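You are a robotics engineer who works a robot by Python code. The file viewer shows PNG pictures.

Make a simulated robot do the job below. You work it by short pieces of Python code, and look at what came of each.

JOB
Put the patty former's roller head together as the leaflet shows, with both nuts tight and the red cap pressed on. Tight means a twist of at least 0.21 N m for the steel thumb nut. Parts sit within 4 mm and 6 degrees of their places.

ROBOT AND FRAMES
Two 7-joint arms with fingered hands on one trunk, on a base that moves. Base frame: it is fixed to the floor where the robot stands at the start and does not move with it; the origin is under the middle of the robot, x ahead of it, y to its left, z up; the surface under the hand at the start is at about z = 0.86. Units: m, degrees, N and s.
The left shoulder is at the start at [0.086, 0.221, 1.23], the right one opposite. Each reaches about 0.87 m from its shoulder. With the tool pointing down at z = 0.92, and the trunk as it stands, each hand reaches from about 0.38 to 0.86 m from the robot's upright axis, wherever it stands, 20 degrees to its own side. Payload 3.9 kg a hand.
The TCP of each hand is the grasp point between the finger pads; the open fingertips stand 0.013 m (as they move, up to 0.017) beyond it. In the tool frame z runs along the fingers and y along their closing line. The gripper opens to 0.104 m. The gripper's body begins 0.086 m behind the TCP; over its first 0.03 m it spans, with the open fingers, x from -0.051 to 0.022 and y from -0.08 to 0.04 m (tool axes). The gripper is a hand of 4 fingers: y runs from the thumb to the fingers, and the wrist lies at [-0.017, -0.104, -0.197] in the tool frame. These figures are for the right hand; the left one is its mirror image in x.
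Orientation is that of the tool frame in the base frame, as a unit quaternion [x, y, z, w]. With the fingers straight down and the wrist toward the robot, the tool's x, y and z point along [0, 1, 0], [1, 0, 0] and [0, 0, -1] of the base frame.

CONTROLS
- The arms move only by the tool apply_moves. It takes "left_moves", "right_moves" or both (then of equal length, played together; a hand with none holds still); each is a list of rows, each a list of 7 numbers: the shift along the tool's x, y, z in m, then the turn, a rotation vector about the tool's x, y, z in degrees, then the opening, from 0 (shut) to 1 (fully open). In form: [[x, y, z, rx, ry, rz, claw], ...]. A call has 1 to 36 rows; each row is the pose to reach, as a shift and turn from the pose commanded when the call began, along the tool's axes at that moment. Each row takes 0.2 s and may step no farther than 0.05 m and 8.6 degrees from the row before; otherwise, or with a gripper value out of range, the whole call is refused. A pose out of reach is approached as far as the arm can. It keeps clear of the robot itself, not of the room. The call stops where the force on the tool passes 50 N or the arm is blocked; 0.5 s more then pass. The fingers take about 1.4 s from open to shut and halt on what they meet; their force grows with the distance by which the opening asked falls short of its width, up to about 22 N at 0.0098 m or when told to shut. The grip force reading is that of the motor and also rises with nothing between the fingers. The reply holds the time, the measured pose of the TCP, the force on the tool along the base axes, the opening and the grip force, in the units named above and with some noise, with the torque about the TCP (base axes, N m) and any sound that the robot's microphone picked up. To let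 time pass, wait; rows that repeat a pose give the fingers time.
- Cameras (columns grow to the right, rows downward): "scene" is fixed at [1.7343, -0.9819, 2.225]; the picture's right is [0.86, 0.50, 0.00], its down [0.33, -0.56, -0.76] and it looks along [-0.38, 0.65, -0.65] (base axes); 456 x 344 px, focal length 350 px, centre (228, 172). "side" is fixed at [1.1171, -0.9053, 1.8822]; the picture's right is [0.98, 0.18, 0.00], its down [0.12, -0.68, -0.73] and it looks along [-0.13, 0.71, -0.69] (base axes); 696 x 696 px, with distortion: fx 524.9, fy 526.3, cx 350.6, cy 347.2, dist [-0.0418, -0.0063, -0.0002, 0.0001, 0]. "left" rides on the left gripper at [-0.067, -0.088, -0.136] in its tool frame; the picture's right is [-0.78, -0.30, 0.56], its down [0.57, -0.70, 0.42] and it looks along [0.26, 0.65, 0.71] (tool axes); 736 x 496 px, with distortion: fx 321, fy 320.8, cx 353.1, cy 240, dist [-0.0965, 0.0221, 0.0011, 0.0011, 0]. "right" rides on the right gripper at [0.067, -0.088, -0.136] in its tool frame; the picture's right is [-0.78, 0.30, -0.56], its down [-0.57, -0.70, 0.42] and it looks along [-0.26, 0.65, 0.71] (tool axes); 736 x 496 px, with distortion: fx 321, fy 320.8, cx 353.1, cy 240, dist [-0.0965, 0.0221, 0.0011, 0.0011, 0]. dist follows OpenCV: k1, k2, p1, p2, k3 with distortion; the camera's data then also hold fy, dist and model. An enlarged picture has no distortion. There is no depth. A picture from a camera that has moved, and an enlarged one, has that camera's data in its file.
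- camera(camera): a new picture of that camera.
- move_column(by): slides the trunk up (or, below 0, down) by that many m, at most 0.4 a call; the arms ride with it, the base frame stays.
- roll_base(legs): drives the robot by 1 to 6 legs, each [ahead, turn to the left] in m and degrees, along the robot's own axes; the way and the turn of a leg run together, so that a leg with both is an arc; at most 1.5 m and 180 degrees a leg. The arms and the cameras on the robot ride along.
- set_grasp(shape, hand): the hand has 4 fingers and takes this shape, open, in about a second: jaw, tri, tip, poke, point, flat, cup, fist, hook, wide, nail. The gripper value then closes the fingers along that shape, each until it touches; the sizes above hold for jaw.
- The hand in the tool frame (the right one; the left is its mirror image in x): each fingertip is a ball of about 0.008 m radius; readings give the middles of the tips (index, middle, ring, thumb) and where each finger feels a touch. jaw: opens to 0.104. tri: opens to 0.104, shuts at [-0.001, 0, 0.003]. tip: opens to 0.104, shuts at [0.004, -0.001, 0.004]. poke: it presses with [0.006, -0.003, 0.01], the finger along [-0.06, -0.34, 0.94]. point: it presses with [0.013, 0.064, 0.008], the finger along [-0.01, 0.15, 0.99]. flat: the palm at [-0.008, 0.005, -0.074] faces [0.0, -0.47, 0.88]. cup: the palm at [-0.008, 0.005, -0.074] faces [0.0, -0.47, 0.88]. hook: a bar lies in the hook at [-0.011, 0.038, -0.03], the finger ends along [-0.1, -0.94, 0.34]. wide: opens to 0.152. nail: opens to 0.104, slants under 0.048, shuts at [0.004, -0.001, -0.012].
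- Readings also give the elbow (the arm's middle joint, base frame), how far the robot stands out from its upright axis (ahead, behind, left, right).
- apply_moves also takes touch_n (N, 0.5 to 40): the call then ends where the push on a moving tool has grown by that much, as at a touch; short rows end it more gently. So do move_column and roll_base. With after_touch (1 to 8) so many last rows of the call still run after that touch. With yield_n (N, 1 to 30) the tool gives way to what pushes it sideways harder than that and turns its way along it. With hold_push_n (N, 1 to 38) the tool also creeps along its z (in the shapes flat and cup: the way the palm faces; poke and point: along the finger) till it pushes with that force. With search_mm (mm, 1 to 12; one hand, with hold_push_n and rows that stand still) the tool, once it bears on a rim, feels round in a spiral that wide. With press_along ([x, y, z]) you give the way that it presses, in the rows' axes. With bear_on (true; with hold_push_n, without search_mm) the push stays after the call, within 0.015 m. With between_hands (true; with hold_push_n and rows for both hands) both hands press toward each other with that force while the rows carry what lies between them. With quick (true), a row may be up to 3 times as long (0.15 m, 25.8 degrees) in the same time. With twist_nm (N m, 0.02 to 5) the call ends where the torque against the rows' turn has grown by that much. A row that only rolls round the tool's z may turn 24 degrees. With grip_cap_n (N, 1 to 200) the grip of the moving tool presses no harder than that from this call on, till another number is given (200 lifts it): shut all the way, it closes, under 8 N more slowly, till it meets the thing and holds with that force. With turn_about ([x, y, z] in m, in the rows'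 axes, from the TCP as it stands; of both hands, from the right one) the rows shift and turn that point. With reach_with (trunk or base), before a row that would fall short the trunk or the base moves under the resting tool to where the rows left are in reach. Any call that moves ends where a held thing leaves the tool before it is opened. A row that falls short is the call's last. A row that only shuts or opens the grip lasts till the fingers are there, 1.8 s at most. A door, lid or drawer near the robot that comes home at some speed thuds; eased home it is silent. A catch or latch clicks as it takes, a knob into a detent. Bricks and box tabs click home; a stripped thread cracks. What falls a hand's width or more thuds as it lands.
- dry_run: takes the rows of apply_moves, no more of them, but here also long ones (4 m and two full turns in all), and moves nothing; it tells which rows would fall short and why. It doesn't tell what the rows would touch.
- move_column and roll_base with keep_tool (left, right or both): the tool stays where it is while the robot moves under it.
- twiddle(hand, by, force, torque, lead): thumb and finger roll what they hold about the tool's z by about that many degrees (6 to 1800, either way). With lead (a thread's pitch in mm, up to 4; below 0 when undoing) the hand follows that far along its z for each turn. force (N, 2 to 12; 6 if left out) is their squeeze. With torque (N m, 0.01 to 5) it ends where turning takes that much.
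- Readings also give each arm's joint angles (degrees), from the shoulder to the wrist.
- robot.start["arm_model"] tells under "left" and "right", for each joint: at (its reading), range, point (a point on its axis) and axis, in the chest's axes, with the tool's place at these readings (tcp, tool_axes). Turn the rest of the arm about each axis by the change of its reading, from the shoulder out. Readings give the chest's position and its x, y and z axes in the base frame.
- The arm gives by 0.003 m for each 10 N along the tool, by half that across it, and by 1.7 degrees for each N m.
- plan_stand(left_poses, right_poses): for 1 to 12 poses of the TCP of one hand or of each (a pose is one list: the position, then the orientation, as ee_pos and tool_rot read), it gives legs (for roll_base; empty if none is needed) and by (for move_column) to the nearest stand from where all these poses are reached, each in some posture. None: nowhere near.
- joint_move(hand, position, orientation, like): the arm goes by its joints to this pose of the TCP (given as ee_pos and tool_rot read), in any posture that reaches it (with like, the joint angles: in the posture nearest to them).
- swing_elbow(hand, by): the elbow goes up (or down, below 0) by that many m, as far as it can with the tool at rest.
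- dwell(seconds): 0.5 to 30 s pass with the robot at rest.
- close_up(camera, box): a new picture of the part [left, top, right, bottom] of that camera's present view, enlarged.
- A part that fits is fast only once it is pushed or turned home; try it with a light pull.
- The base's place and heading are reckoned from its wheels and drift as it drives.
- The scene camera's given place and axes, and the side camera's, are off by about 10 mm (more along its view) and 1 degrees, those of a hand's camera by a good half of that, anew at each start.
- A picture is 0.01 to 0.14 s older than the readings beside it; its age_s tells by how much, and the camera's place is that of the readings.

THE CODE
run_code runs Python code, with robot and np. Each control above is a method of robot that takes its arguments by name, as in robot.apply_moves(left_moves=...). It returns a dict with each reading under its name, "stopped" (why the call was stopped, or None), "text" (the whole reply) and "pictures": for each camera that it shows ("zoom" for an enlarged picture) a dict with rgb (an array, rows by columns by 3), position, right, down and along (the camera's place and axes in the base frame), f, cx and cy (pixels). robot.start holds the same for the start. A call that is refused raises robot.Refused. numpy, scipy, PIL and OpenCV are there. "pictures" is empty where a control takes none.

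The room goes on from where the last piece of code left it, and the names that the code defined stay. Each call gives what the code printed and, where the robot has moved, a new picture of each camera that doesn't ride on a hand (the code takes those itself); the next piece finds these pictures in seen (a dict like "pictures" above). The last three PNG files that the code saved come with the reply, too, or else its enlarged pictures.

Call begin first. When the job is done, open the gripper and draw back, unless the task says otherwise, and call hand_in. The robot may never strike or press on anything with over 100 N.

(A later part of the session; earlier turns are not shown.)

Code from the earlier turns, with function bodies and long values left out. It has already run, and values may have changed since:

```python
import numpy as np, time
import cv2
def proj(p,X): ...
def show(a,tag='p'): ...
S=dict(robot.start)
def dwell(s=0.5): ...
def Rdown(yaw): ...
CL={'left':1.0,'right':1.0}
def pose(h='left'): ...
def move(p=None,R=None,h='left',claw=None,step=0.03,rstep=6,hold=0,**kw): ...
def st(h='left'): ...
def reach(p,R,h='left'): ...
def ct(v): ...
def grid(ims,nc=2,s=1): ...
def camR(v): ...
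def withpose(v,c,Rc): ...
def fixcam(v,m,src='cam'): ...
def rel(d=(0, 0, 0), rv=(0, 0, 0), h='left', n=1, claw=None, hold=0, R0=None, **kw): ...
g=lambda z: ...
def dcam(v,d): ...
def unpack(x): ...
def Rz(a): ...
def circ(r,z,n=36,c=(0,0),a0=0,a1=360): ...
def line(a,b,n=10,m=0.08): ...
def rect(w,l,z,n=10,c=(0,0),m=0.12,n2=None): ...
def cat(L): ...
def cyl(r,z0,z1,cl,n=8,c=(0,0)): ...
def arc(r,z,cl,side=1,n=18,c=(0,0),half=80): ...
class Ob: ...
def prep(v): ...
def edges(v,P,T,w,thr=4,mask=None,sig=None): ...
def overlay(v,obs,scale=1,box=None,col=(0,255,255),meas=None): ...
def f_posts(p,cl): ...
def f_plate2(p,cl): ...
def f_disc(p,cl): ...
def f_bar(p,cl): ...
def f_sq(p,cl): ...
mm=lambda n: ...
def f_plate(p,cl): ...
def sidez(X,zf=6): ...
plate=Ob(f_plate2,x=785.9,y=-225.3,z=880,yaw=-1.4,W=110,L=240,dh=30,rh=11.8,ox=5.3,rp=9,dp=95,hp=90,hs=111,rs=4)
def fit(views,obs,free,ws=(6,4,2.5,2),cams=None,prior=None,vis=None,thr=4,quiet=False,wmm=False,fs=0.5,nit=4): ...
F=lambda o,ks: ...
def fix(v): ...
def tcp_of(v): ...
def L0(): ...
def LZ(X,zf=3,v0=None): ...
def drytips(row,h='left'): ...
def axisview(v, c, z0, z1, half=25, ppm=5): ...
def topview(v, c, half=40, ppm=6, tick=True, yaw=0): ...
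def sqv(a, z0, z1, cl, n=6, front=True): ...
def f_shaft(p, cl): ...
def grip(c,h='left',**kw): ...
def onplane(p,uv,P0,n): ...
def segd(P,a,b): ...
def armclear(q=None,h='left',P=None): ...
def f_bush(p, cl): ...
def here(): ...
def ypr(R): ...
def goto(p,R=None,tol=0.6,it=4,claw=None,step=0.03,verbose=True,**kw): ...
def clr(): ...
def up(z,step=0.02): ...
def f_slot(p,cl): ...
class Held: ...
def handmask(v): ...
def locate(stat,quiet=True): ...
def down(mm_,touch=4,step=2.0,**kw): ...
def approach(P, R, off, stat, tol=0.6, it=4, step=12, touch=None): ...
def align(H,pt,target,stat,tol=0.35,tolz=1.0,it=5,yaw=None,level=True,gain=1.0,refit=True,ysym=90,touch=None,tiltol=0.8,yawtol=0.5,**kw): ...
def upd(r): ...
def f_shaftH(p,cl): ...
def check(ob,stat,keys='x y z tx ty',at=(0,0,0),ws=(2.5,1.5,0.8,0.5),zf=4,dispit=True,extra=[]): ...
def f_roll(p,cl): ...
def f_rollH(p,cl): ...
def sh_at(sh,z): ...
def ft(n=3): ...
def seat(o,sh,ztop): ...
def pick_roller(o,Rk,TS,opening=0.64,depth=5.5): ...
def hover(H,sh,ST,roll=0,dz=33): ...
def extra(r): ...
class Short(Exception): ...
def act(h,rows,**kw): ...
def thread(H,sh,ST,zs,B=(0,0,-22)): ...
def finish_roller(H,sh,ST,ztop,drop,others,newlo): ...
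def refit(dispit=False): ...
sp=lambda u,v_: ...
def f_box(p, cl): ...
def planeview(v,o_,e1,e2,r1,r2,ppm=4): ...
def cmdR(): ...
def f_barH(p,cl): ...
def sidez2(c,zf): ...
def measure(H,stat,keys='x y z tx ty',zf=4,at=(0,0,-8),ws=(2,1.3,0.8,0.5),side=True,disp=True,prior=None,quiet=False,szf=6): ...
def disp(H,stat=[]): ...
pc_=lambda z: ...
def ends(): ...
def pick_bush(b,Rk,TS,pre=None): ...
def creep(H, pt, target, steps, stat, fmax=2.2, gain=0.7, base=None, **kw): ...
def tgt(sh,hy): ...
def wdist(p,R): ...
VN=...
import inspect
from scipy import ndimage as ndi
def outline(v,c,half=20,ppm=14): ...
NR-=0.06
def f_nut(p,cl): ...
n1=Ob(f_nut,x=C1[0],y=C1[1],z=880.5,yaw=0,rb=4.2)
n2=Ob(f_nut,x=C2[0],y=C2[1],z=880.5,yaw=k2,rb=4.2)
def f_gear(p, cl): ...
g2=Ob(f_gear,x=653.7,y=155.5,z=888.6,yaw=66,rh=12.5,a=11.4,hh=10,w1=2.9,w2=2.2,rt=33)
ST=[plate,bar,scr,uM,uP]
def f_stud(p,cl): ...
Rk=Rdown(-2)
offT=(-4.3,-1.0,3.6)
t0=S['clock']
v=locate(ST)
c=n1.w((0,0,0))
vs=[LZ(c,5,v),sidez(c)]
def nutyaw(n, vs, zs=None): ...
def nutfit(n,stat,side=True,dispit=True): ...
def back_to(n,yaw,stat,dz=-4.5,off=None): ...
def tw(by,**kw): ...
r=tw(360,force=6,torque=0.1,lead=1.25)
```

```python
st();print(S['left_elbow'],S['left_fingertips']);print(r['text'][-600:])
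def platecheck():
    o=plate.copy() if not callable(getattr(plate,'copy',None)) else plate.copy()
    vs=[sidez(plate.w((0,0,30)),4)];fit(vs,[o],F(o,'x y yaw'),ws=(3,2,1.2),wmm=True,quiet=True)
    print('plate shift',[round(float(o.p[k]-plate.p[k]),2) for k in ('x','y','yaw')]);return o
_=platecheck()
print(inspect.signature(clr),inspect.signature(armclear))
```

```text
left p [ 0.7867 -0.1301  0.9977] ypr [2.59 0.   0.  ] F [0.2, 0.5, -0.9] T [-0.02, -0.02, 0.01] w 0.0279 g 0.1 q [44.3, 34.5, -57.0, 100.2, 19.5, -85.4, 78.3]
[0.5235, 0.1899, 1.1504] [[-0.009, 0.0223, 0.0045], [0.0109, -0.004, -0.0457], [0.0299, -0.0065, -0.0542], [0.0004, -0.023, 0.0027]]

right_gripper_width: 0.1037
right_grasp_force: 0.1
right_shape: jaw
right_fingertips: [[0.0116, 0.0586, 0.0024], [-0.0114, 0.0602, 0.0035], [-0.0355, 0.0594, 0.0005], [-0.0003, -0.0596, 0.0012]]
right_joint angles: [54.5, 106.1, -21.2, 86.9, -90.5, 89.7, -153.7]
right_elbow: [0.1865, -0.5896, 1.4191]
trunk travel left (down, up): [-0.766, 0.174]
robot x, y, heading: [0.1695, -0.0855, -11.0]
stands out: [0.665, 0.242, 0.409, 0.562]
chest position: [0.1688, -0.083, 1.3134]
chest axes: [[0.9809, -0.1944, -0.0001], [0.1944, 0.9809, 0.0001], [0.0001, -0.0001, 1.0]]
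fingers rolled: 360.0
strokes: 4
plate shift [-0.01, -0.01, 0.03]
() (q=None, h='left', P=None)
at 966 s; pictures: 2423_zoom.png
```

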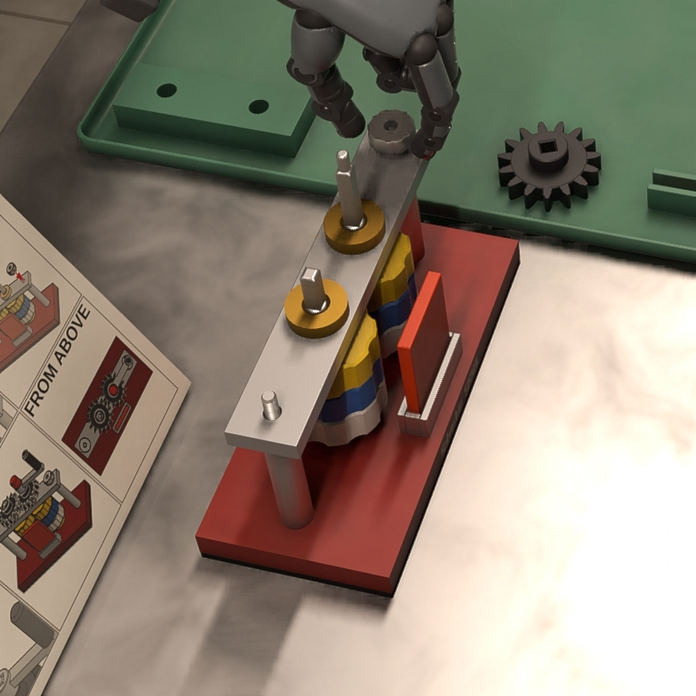

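```python
grip(0.36);rel((0,0,0.055),n=6);dwell()
r=upd(robot.swing_elbow(hand='left',by=0.13));print(S['left_elbow']);st()
r=upd(robot.set_grasp(shape='tri',hand='left'));CL['left']=1.0
grip(0.33);dwell()
offN=(0.6,0.0,3.6)
approach(n1.w((0,0,10)),Rdown(8),offN,ST,tol=1.0,it=2)
t,Rt=approach(n1.w((0,0,-4.3)),Rdown(8),offN,ST,tol=0.6,touch=3.5,step=6)
def tz(n=4):
    a=[];f=[]
    for k in range(n): dwell();a.append(S['left_torque']);f.append(S['left_mean force'])
    return np.mean(a,0).round(3),np.mean(f,0).round(2)
print('free',tz())
def stroke(deg=72,cap=8,twist=0.12,step=6,lead=1.25,off=None):
    off=offN if off is None else off
    y0=ypr(pose()[1])[0]
    grip(0.0,grip_cap_n=cap);dwell();Fg=S['left_mean force'];w=S['left_gripper_width']
    r=rel((0,0,-lead*deg/360/1000),(0,0,-deg),n=int(np.ceil(deg/step)),turn_about=[off[0]/1000,off[1]/1000,0],twist_nm=twist);dwell()
    y1=ypr(pose()[1])[0]
    print(f'stroke {y0:.0f}->{y1:.0f} w {w} Fgrip {Fg} Fend',S['left_mean force'],'T',S['left_torque'],'g',S['left_grasp_force'])
    return r
r=stroke()
grip(0.33);dwell()
back_to(n1,8,ST,dz=-4.5,off=offN);_=nutfit(n1,ST);print(S['left_elbow'])
```

```text
[0.5724, 0.2121, 1.2941]
left p [ 0.7849 -0.1308  1.0541] ypr [2.59 0.08 0.08] F [0.1, 0.5, -0.3] T [0.01, 0.03, -0.03] w 0.0344 g 0.0 q [72.5, 50.4, -81.5, 108.7, 42.7, -78.1, 95.9]
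approach err [ 0.75  0.25 -0.08] [8.1 0.  0.1] F [-0.16, -0.15, 0.08] n 2
approach err [ 0.15 -0.02 -0.25] [8.1 0.  0.1] F [-0.06, -0.06, -0.02] n 4
free (array([0.01, 0.01, 0.01]), array([ 0.07, -0.1 , -0.04]))
stroke 8->-64 w 0.0208 Fgrip [0.55, -0.04, 0.23] Fend [-0.92, 0.99, 0.05] T [0.0, 0.03, 0.04] g 7.6
approach err [0.16 0.38 0.04] [ 7.9 -0.1  0.4] F [-0.01, -0.07, -0.06] n 0
nut {'x': 788.14, 'y': -130.87, 'z': 996.92, 'yaw': 258.3} [(258, 17.87), (20, 17.13), (320, 16.97), (138, 16.75)] hand yaw [ 7.9 -0.1  0.4] tcp [ 788.  -131.8  996.2]
[0.575, 0.1938, 1.2692]
at 994 s; pictures: scene, side, p0132.png
```

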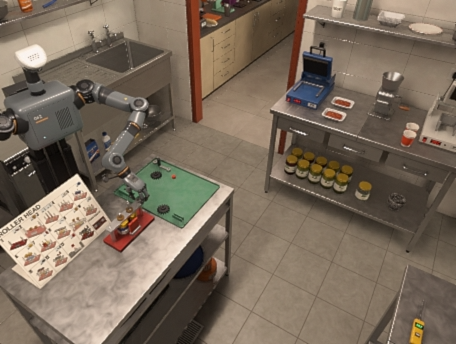

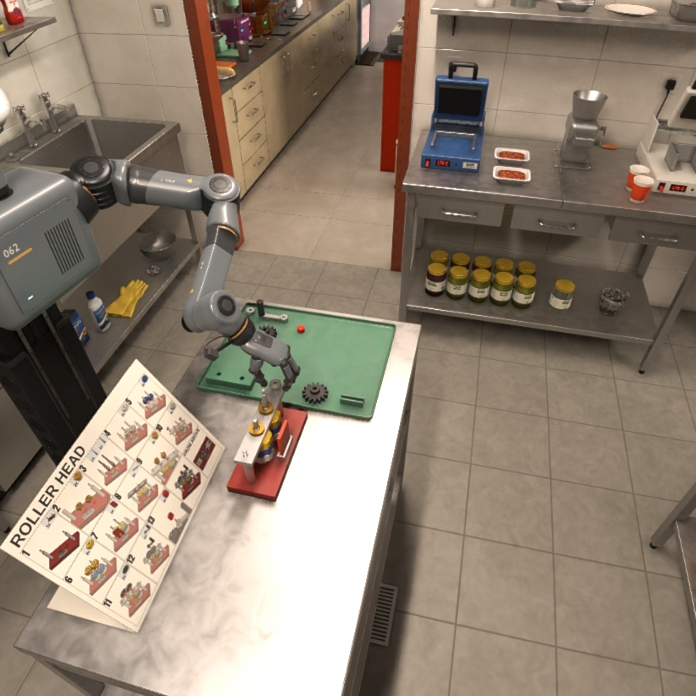

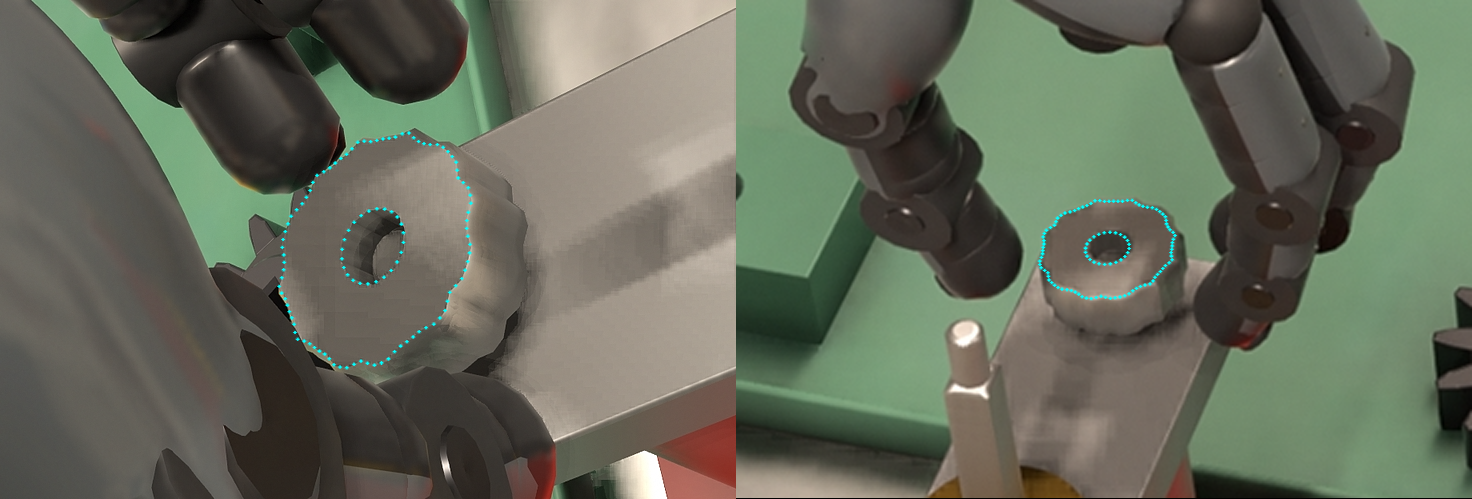

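```python
def run_down(n,yaw0,stat,N=8,deg=72,ez=1.22):
    for k in range(N):
        yb=n.p['yaw'];r=stroke(deg)
        grip(0.33);dwell()
        back_to(n,yaw0,stat,dz=-4.5,off=offN);nutfit(n,stat,dispit=False)
        d=(yb-n.p['yaw'])%360;print('  turned %.0f'%d,'elbow',S['left_elbow'])
        if S['left_elbow'][2]<ez: upd(robot.swing_elbow(hand='left',by=1.28-S['left_elbow'][2]));back_to(n,yaw0,stat,dz=-4.5,off=offN)
        if r['stopped']: return True
    return False
run_down(n1,8,ST,N=7);_=platecheck()
```

```text
stroke 8->-64 w 0.0194 Fgrip [0.48, -0.58, 0.1] Fend [-0.7, 0.31, 0.2] T [-0.05, -0.01, 0.01] g 8.0
approach err [-0.1   0.51 -0.23] [ 8.1 -0.1  0.2] F [0.23, -0.06, -0.25] n 0
nut {'x': 788.19, 'y': -130.75, 'z': 996.6, 'yaw': 189.98} [(190, 17.83), (250, 16.83), (70, 16.8), (10, 16.75)] hand yaw [ 8.1 -0.1  0.2] tcp [ 788.3 -132.   996.3]
  turned 68 elbow [0.5731, 0.1901, 1.2781]
stroke 8->-64 w 0.0189 Fgrip [0.39, 0.01, 0.65] Fend [-0.59, 0.67, 0.26] T [-0.04, 0.03, 0.03] g 5.2
approach err [-0.28  0.24 -0.25] [ 8.1 -0.2  0.2] F [0.0, 0.03, -0.06] n 1
nut {'x': 788.26, 'y': -130.69, 'z': 996.32, 'yaw': 121.85} [(122, 17.09), (242, 16.79), (182, 16.39), (2, 16.37)] hand yaw [ 8.2 -0.2  0.2] tcp [ 788.5 -131.6  996. ]
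  turned 68 elbow [0.5749, 0.1933, 1.2789]
stroke 8->-64 w 0.0193 Fgrip [1.0, -0.29, 0.01] Fend [0.03, -0.89, 0.52] T [0.01, -0.02, 0.02] g 7.6
approach err [-0.23 -0.55 -0.01] [8.  0.3 0.3] F [0.12, 0.07, 0.22] n 1
nut {'x': 788.23, 'y': -130.71, 'z': 996.19, 'yaw': 54.54} [(54, 18.31), (294, 17.4), (234, 17.26), (354, 17.21)] hand yaw [8.  0.3 0.3] tcp [ 788.6 -130.7  995.4]
  turned 67 elbow [0.5785, 0.1919, 1.2909]
stroke 8->-64 w 0.0194 Fgrip [0.39, -0.61, 0.11] Fend [1.53, -1.56, 0.68] T [0.05, 0.0, 0.04] g 6.8
approach err [-0.25  0.18  0.56] [ 8.1 -0.1  0.2] F [-0.23, 0.36, -0.01] n 1
nut {'x': 788.24, 'y': -130.8, 'z': 995.9, 'yaw': 344.15} [(344, 17.92), (104, 16.82), (224, 16.67), (284, 16.67)] hand yaw [ 8.1 -0.1  0.2] tcp [ 788.5 -131.5  994.8]
  turned 70 elbow [0.5803, 0.1905, 1.2913]
stroke 8->-64 w 0.018 Fgrip [-0.62, -0.68, 0.25] Fend [-3.06, -1.31, -0.38] T [0.0, 0.0, 0.06] g 8.1
approach err [-0.2  -0.28  0.67] [8.1 0.1 0.1] F [-0.39, 0.4, 0.11] n 3
nut {'x': 788.22, 'y': -130.76, 'z': 995.56, 'yaw': 273.88} [(274, 17.3), (34, 16.42), (64, 16.41), (304, 16.19)] hand yaw [8.1 0.1 0.1] tcp [ 788.5 -131.1  994.3]
  turned 70 elbow [0.5823, 0.1864, 1.2985]
stroke 8->-64 w 0.0165 Fgrip [1.18, -0.59, 0.06] Fend [-2.92, -1.12, -0.05] T [0.0, 0.03, 0.03] g 7.5
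approach err [ 0.42  0.43 -1.14] [ 8.  -0.2 -0.1] F [0.05, -0.13, -0.07] n 3
nut {'x': 788.17, 'y': -130.82, 'z': 995.51, 'yaw': 204.61} [(204, 18.04), (324, 16.85), (84, 16.82), (144, 16.67)] hand yaw [ 8.  -0.2 -0.1] tcp [ 787.9 -131.8  995.8]
  turned 69 elbow [0.5814, 0.1894, 1.3067]
stroke 8->-64 w 0.0196 Fgrip [0.81, -0.03, 0.61] Fend [-2.79, 0.08, -0.16] T [-0.01, 0.01, 0.04] g 6.8
approach err [-0.14 -0.3  -0.25] [ 7.8  0.1 -0.1] F [-0.32, -0.27, -0.13] n 2
nut {'x': 788.24, 'y': -130.7, 'z': 995.16, 'yaw': 133.87} [(134, 18.45), (14, 17.29), (74, 17.2), (254, 16.99)] hand yaw [ 7.8  0.1 -0.1] tcp [ 788.4 -131.1  994.9]
  turned 71 elbow [0.5815, 0.1869, 1.3172]
plate shift [0.01, 0.01, 0.01]
at 1078 s; pictures: scene, side, 2583_zoom.png, 2584_zoom.png, 2585_zoom.png
```

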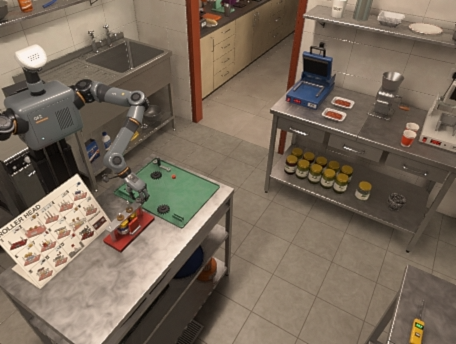

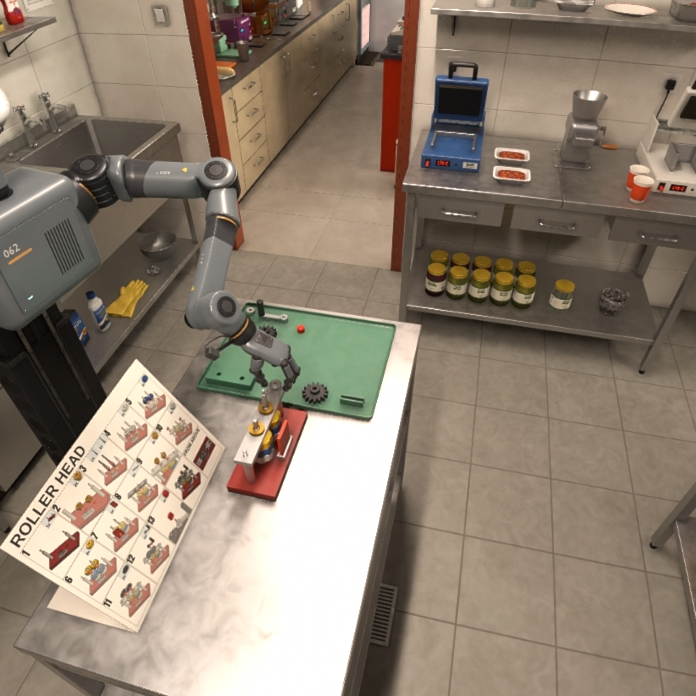

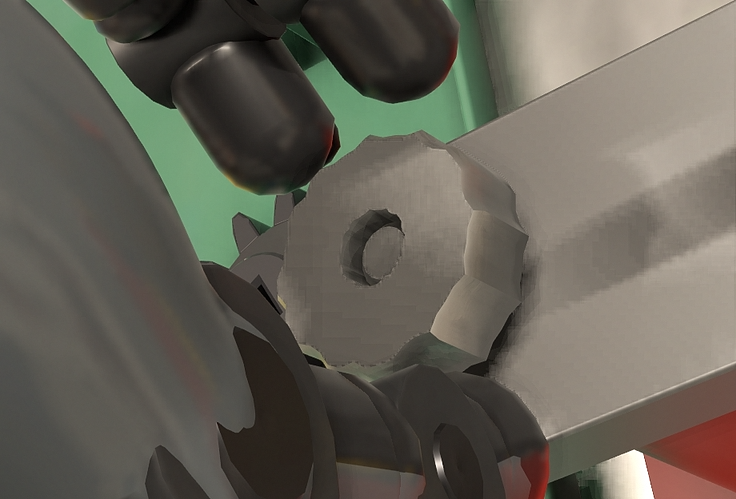

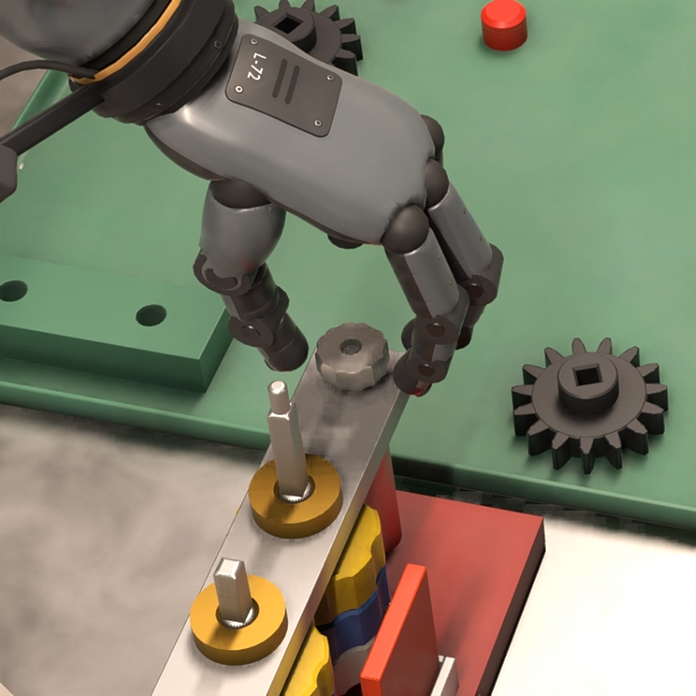

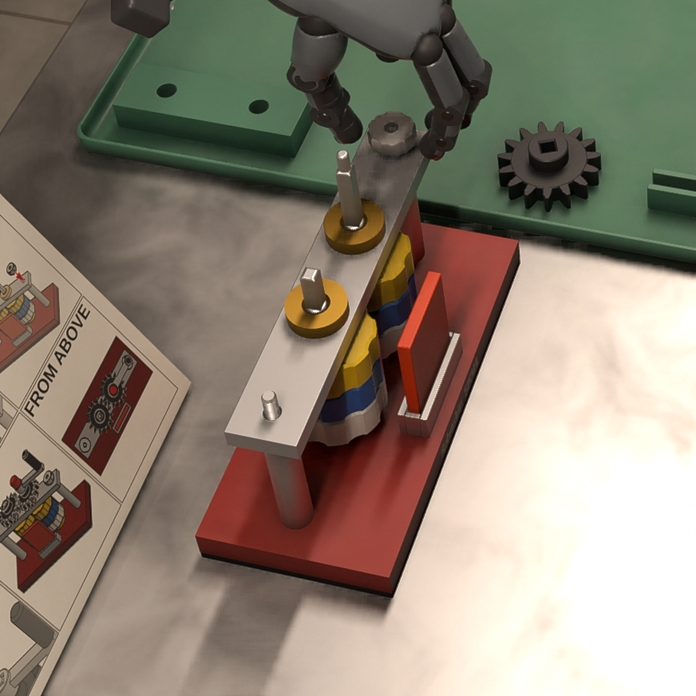

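```python
upd(robot.swing_elbow(hand='left',by=-0.03));back_to(n1,8,ST,dz=-4.3,off=offN)
print(run_down(n1,8,ST,N=8,deg=64));_=platecheck()
```

```text
approach err [-0.22 -0.08 -0.43] [ 7.8  0.1 -0.1] F None n 0
stroke 8->-56 w 0.0214 Fgrip [-0.36, 0.3, -0.36] Fend [-0.47, 0.0, 0.3] T [0.03, 0.01, 0.04] g 5.6
approach err [-0.36 -0.21  0.43] [ 7.9 -0.1 -0.1] F [-0.31, -0.25, -0.28] n 1
nut {'x': 788.29, 'y': -130.7, 'z': 994.91, 'yaw': 72.59} [(72, 18.58), (12, 17.41), (192, 17.27), (132, 17.09)] hand yaw [ 7.9 -0.2 -0.1] tcp [ 788.7 -131.1  993.8]
  turned 61 elbow [0.5751, 0.1909, 1.2919]
stroke 8->-56 w 0.0196 Fgrip [0.11, -0.02, 0.32] Fend [0.76, -1.44, 0.62] T [0.0, -0.01, 0.01] g 8.1
approach err [0.12 0.1  0.3 ] [ 7.9 -0.1 -0. ] F [-0.16, -0.12, -0.59] n 2
nut {'x': 788.33, 'y': -130.78, 'z': 994.71, 'yaw': 12.01} [(12, 18.09), (132, 16.54), (312, 16.53), (72, 16.44)] hand yaw [ 8.  -0.1 -0.1] tcp [ 788.2 -131.4  993.7]
  turned 61 elbow [0.5796, 0.1918, 1.2931]
stroke 8->-56 w 0.0186 Fgrip [-0.21, -0.21, 0.01] Fend [-0.8, -0.53, -0.37] T [0.02, 0.0, 0.04] g 8.3
approach err [-0.47  0.02 -0.28] [ 7.8 -0.2  0. ] F [-0.18, -0.02, -0.03] n 2
nut {'x': 788.27, 'y': -130.74, 'z': 994.39, 'yaw': 308.8} [(308, 18.19), (248, 17.18), (8, 17.06), (188, 17.04)] hand yaw [ 7.8 -0.2  0. ] tcp [ 788.9 -131.4  994.1]
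  turned 63 elbow [0.5783, 0.1886, 1.2966]
stroke 8->-56 w 0.0191 Fgrip [0.94, 0.5, 0.04] Fend [0.5, -1.55, 0.08] T [-0.01, 0.01, 0.04] g 6.0
approach err [ 0.84 -1.05 -0.37] [8.1 0.1 0.1] F [-0.06, -0.34, -0.32] n 3
nut {'x': 788.26, 'y': -130.7, 'z': 994.16, 'yaw': 248.67} [(248, 18.39), (308, 17.36), (8, 17.32), (128, 17.03)] hand yaw [8.1 0.1 0.1] tcp [ 787.5 -130.3  993.8]
  turned 60 elbow [0.5778, 0.1903, 1.2963]
stroke 8->-56 w 0.0207 Fgrip [0.21, 0.24, -0.09] Fend [2.4, 1.15, 0.07] T [0.0, 0.0, 0.04] g 7.8
approach err [-0.09 -0.05  0.11] [ 8.1  0.1 -0.2] F [-0.41, -0.15, -0.03] n 1
nut {'x': 788.24, 'y': -130.68, 'z': 993.99, 'yaw': 188.61} [(188, 18.54), (308, 17.38), (8, 17.35), (248, 17.23)] hand yaw [ 8.1  0.1 -0.2] tcp [ 788.4 -131.2  993.2]
  turned 60 elbow [0.5793, 0.1922, 1.2935]
stroke 8->-56 w 0.0197 Fgrip [-1.64, -0.19, -0.21] Fend [0.91, 1.17, 0.5] T [-0.01, -0.01, 0.01] g 7.7
approach err [0.42 0.02 0.05] [8.1 0.  0.2] F [-0.13, 0.42, 0.24] n 2
nut {'x': 788.35, 'y': -130.58, 'z': 993.66, 'yaw': 125.14} [(126, 17.76), (64, 16.82), (246, 16.8), (4, 16.79)] hand yaw [8.1 0.  0.2] tcp [ 787.9 -131.3  993. ]
  turned 63 elbow [0.5798, 0.1886, 1.2921]
stroke 8->-56 w 0.0191 Fgrip [1.48, 0.5, 0.47] Fend [2.91, -1.28, 0.25] T [-0.01, -0.01, 0.09] g 7.6
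approach err [0.15 0.31 0.14] [ 8.1 -0.  -0.1] F [0.02, 0.26, 0.07] n 0
nut {'x': 788.33, 'y': -130.55, 'z': 993.41, 'yaw': 68.85} [(68, 18.12), (8, 16.91), (188, 16.78), (308, 16.77)] hand yaw [ 8.1 -0.  -0.1] tcp [ 788.3 -131.5  992.7]
  turned 56 elbow [0.5783, 0.1881, 1.294]
STOPPED: stopped in row 11 (left hand): the torque grew by the amount asked; the commanded pose is now the measured one
stroke 8->-56 w 0.0205 Fgrip [-0.1, -0.28, 0.18] Fend [-0.92, 0.71, 0.17] T [0.0, -0.04, 0.16] g 8.7
approach err [-0.33  0.1   0.59] [ 7.8 -0.1 -0.2] F [0.02, 0.41, -0.1] n 3
nut {'x': 788.35, 'y': -130.58, 'z': 993.4, 'yaw': 39.28} [(40, 17.78), (340, 16.55), (310, 16.5), (280, 16.42)] hand yaw [ 7.8 -0.1 -0.2] tcp [ 788.7 -131.2  991.9]
  turned 30 elbow [0.579, 0.1896, 1.2941]
True
plate shift [-0.01, -0.0, 0.03]
at 1176 s; pictures: scene, side, 2725_zoom.png, 2726_zoom.png, 2727_zoom.png
```

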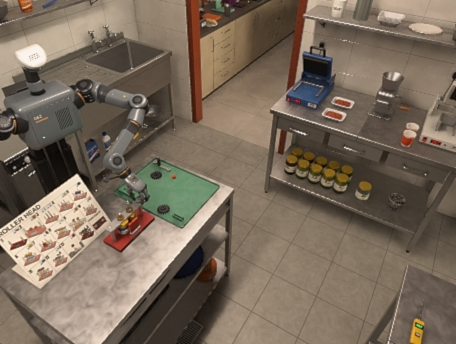

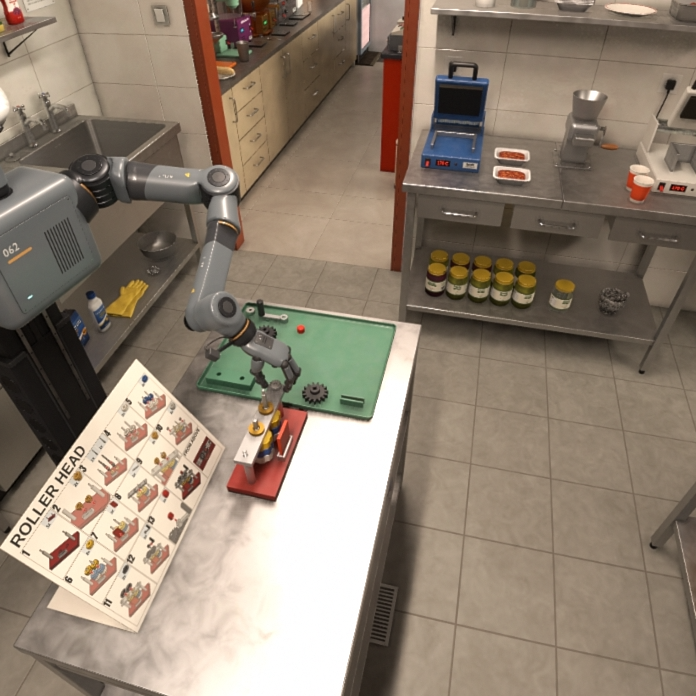

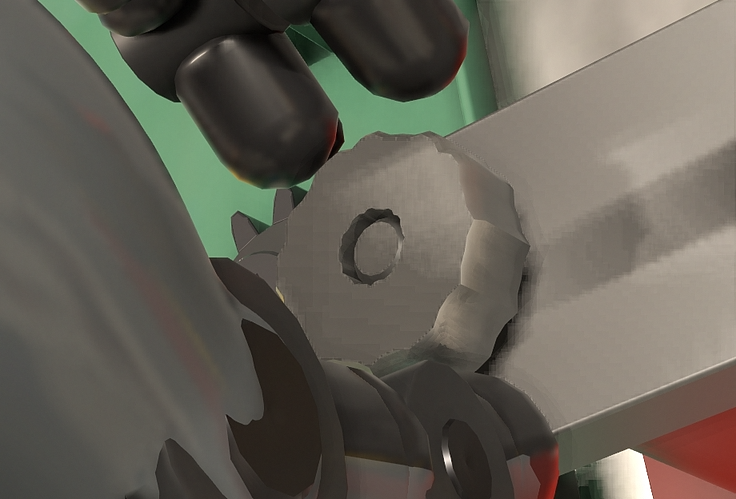

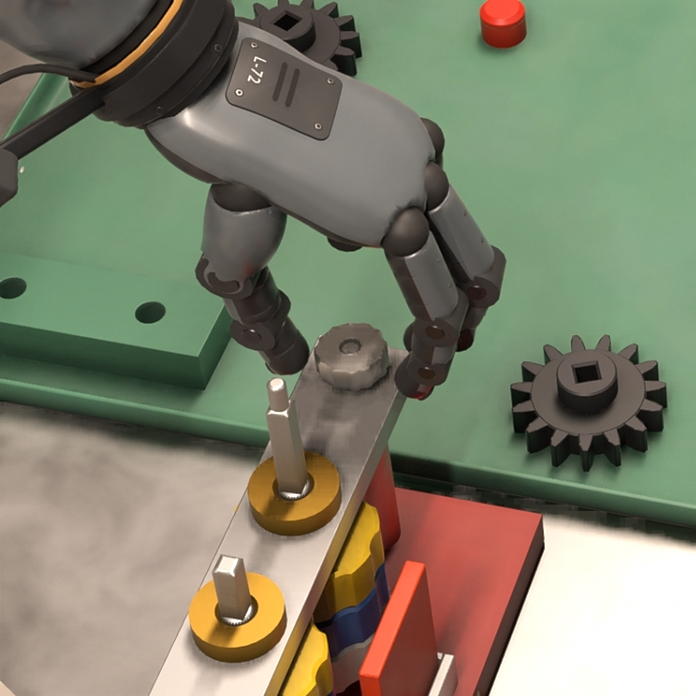

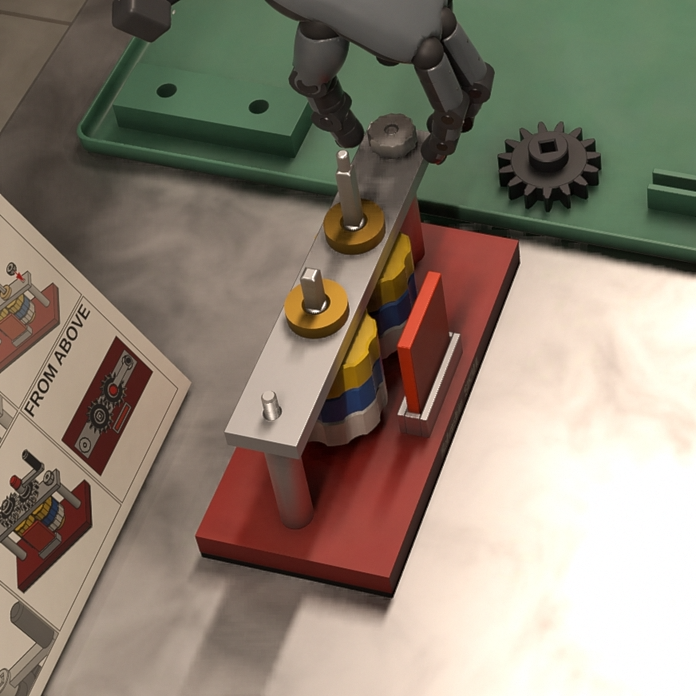

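```python
def nutturn(n,stat):
    v=locate(stat);c=n.w((0,0,0));vs=[LZ(c,5,v),sidez(c)];y=n.p['yaw']
    fit(vs,[n],F(n,'x y z yaw'),ws=(0.8,0.5,0.4),wmm=True,quiet=True,fs=0.7,prior=dict(x=0.3,y=0.3,z=0.3,yaw=6));return vs
def tighten(n,stat,goal=0.30,maxdeg=60,step=4,cap=200):
    T0,F0=tz(6);print('free',T0,F0)
    grip(0.0,grip_cap_n=cap);dwell();T,Fm=tz(3);print('grip',T,Fm,S['left_grasp_force'],S['left_gripper_width'])
    log=[]
    for k in range(int(maxdeg/step)):
        r=rel((0,0,0),(0,0,-step),n=2,turn_about=[offN[0]/1000,0,0]);T,Fm=tz(4);vs=nutturn(n,stat)
        print('  hand %.1f nut %.1f z %.2f'%(ypr(pose()[1])[0],n.p['yaw'],n.p['z']),'T',T,'F',Fm,'g',S['left_grasp_force'])
        log.append((n.p['yaw'],T[2]))
        if T[2]-T0[2]>=goal: break
    show(grid([overlay(vs[0],[n]),overlay(vs[1],[n],2,(164,224,532,473))],2))
    return log
back_to(n1,8,ST,dz=-4.6,off=offN)
log1=tighten(n1,ST,goal=0.30,maxdeg=40);_=platecheck()
```

```text
approach err [-0.29  0.06  0.42] [ 7.8 -0.1 -0.2] F [0.02, 0.41, -0.1] n 0
free [ 0.017 -0.005  0.008] [0.01 0.05 0.05]
grip [ 0.01  -0.003  0.   ] [ 0.57  1.05 -0.02] 22.0 0.0168
  hand 3.8 nut 39.1 z 993.40 T [-0.02  -0.008  0.058] F [-0.37  0.52  0.09] g 21.7
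  hand 0.1 nut 38.3 z 993.25 T [-0.017 -0.04   0.13 ] F [ 0.31 -0.93  0.29] g 21.7
  hand -4.0 nut 34.9 z 993.25 T [-0.03  -0.032  0.16 ] F [ 1.35 -1.96  0.63] g 22.1
  hand -8.1 nut 33.7 z 993.36 T [-0.02  -0.05   0.165] F [2.15 0.93 0.84] g 22.2
  hand -12.0 nut 30.7 z 993.35 T [ 0.   -0.04  0.18] F [1.68 1.19 0.85] g 22.1
  hand -15.8 nut 27.0 z 993.45 T [-0.01  -0.025  0.193] F [0.62 0.43 0.83] g 22.2
  hand -19.8 nut 24.3 z 993.50 T [ 0.022 -0.06   0.21 ] F [1.64 0.7  0.61] g 22.1
  hand -23.8 nut 20.7 z 993.59 T [ 0.    -0.025  0.21 ] F [0.2  0.65 0.19] g 21.6
  hand -27.9 nut 20.0 z 993.44 T [-0.008 -0.008  0.227] F [0.09 0.42 0.26] g 22.0
  hand -31.9 nut 15.5 z 993.47 T [-0.002 -0.032  0.242] F [1.45 1.1  0.63] g 21.9
plate shift [-0.03, -0.01, 0.01]
at 1210 s; pictures: scene, side, p0133.png
```

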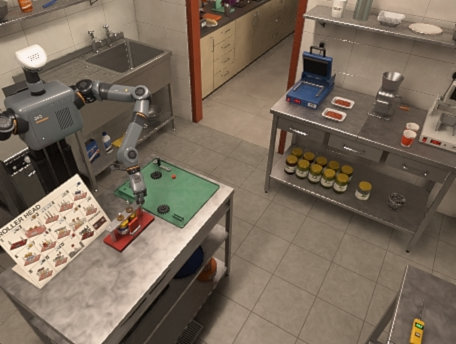

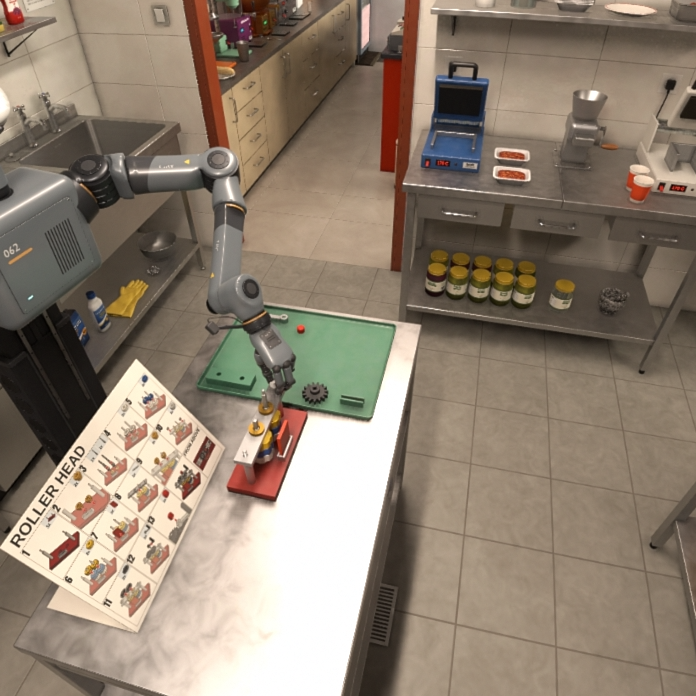

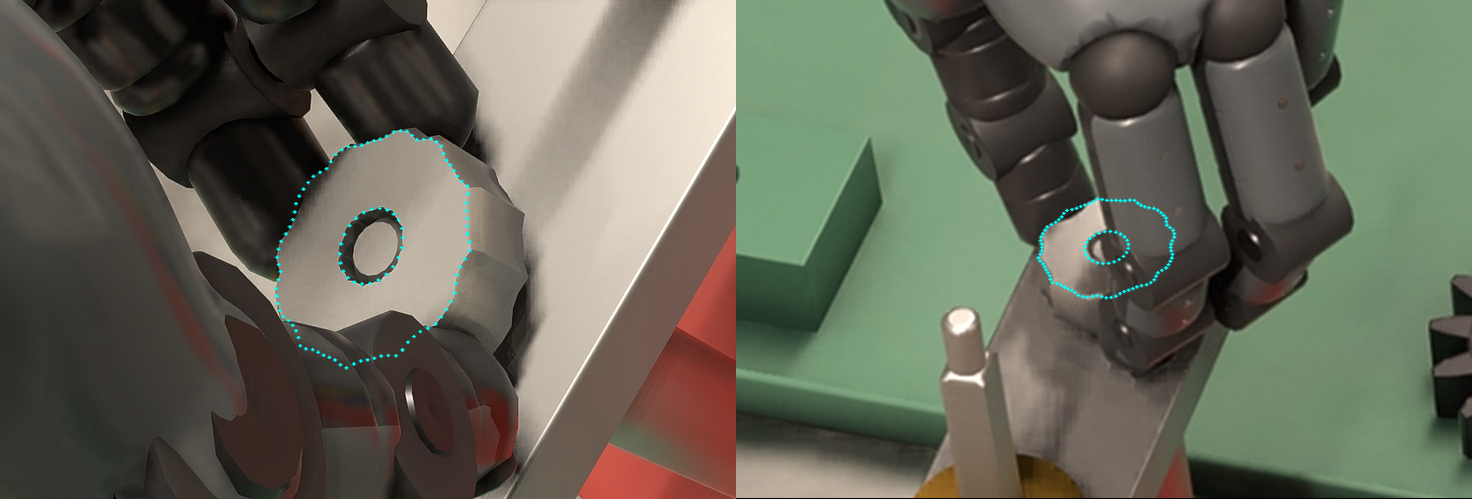

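```python
for k in range(7):
    r=rel((0,0,0),(0,0,-4),n=2,turn_about=[offN[0]/1000,0,0]);T,Fm=tz(5);vs=nutturn(n1,ST)
    print('  hand %.1f nut %.1f z %.2f'%(ypr(pose()[1])[0],n1.p['yaw'],n1.p['z']),'T',T,'F',Fm,'g',S['left_grasp_force'])
    log1.append((n1.p['yaw'],T[2]))
    if T[2]>=0.305: break
grip(0.34);dwell();print(tz(3))
back_to(n1,-2,ST,dz=-4.3,off=offN);_=nutfit(n1,ST);_=platecheck()
```

```text
hand -35.6 nut 12.7 z 993.39 T [-0.02  -0.04   0.246] F [1.36 1.7  0.  ] g 22.1
  hand -39.8 nut 9.3 z 993.55 T [-0.008 -0.024  0.282] F [1.75 2.19 0.3 ] g 21.7
  hand -43.8 nut 6.7 z 993.53 T [-0.006 -0.044  0.292] F [2.89 0.22 0.02] g 21.8
  hand -47.5 nut 3.8 z 993.48 T [-0.002 -0.016  0.314] F [1.84 1.51 0.73] g 21.8
(array([ 0.007,  0.   , -0.003]), array([-0.01,  0.06, -0.23]))
approach err [-0.22 -0.25  0.1 ] [-1.8 -0.1  0.4] F [0.11, -0.14, -0.21] n 3
nut {'x': 788.43, 'y': -130.56, 'z': 993.41, 'yaw': 4.76} [(4, 18.87), (64, 17.94), (126, 17.88), (304, 17.75)] hand yaw [-1.8 -0.1  0.4] tcp [ 788.7 -131.   992.7]
plate shift [-0.07, -0.05, 0.02]
at 1233 s; pictures: scene, side, p0134.png
```

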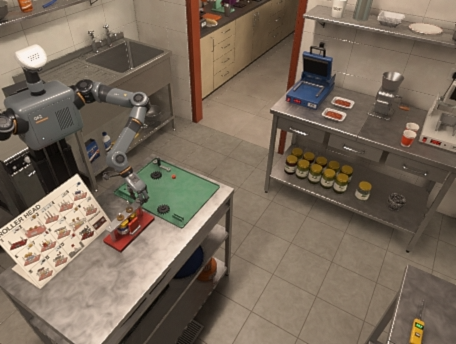

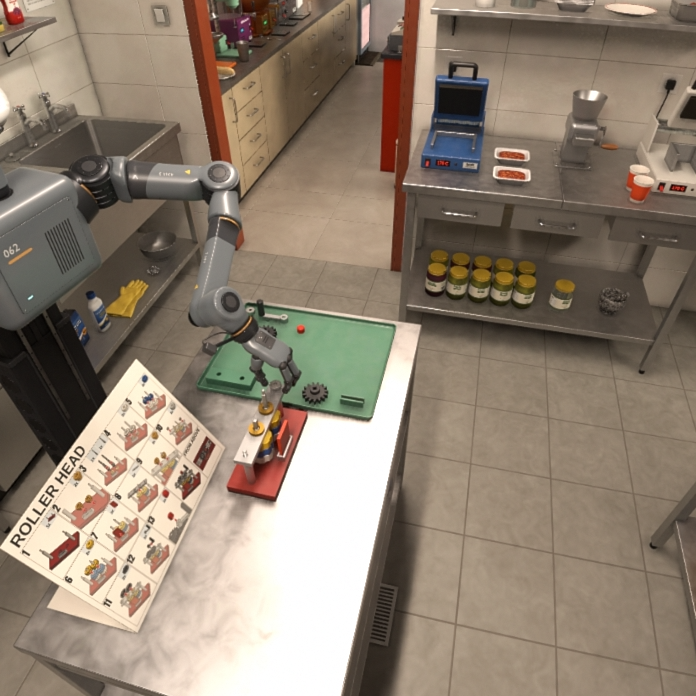

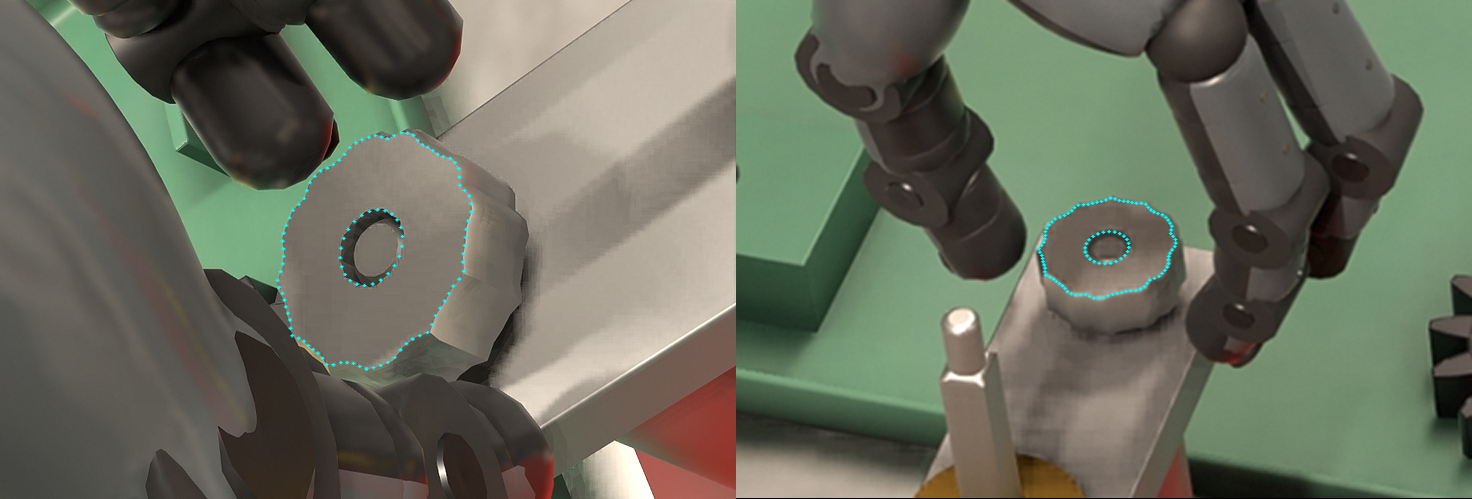

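```python
rel((0,0,0.09),n=6);grip(0.32)
move(np.array([0.77,-0.02,1.09]),Rdown(-20))
move(np.array([0.70,0.12,1.02]),Rdown(-55))
move(np.array([0.63,0.20,0.99]),Rdown(-80));dwell();st();print(S['left_elbow'])
TS=[g2,n2]
v=locate(TS,quiet=False)
vz=LZ((610,235,885),2.2,v);vsd=sidez((620,235,890))
show(grid([vz['rgb'],vsd['rgb'][100:599]],2))
show(grid([topview(vz,(590,240,875),45,8),topview(vsd,(590,240,875),45,8)],2))
show(grid([VN['crank']['rgb'],VN['cap']['rgb']],2))
```

```text
left p [0.6272 0.1978 0.9896] ypr [-80.13   0.11   0.01] F [0.2, -0.3, 0.3] T [-0.03, 0.0, -0.02] w 0.0325 g 0.1 q [68.3, 111.0, -96.5, 121.2, 137.1, -39.3, -77.1]
[0.3618, 0.3885, 1.4033]

  cam 0 [ 0.48  0.54 -0.01  0.02 -0.04  0.  ]
  med px 0.19 [(0, 108, 138), (0, 114, 114)]
at 1240 s; pictures: scene, side, p0135.png, p0136.png, p0137.png
```

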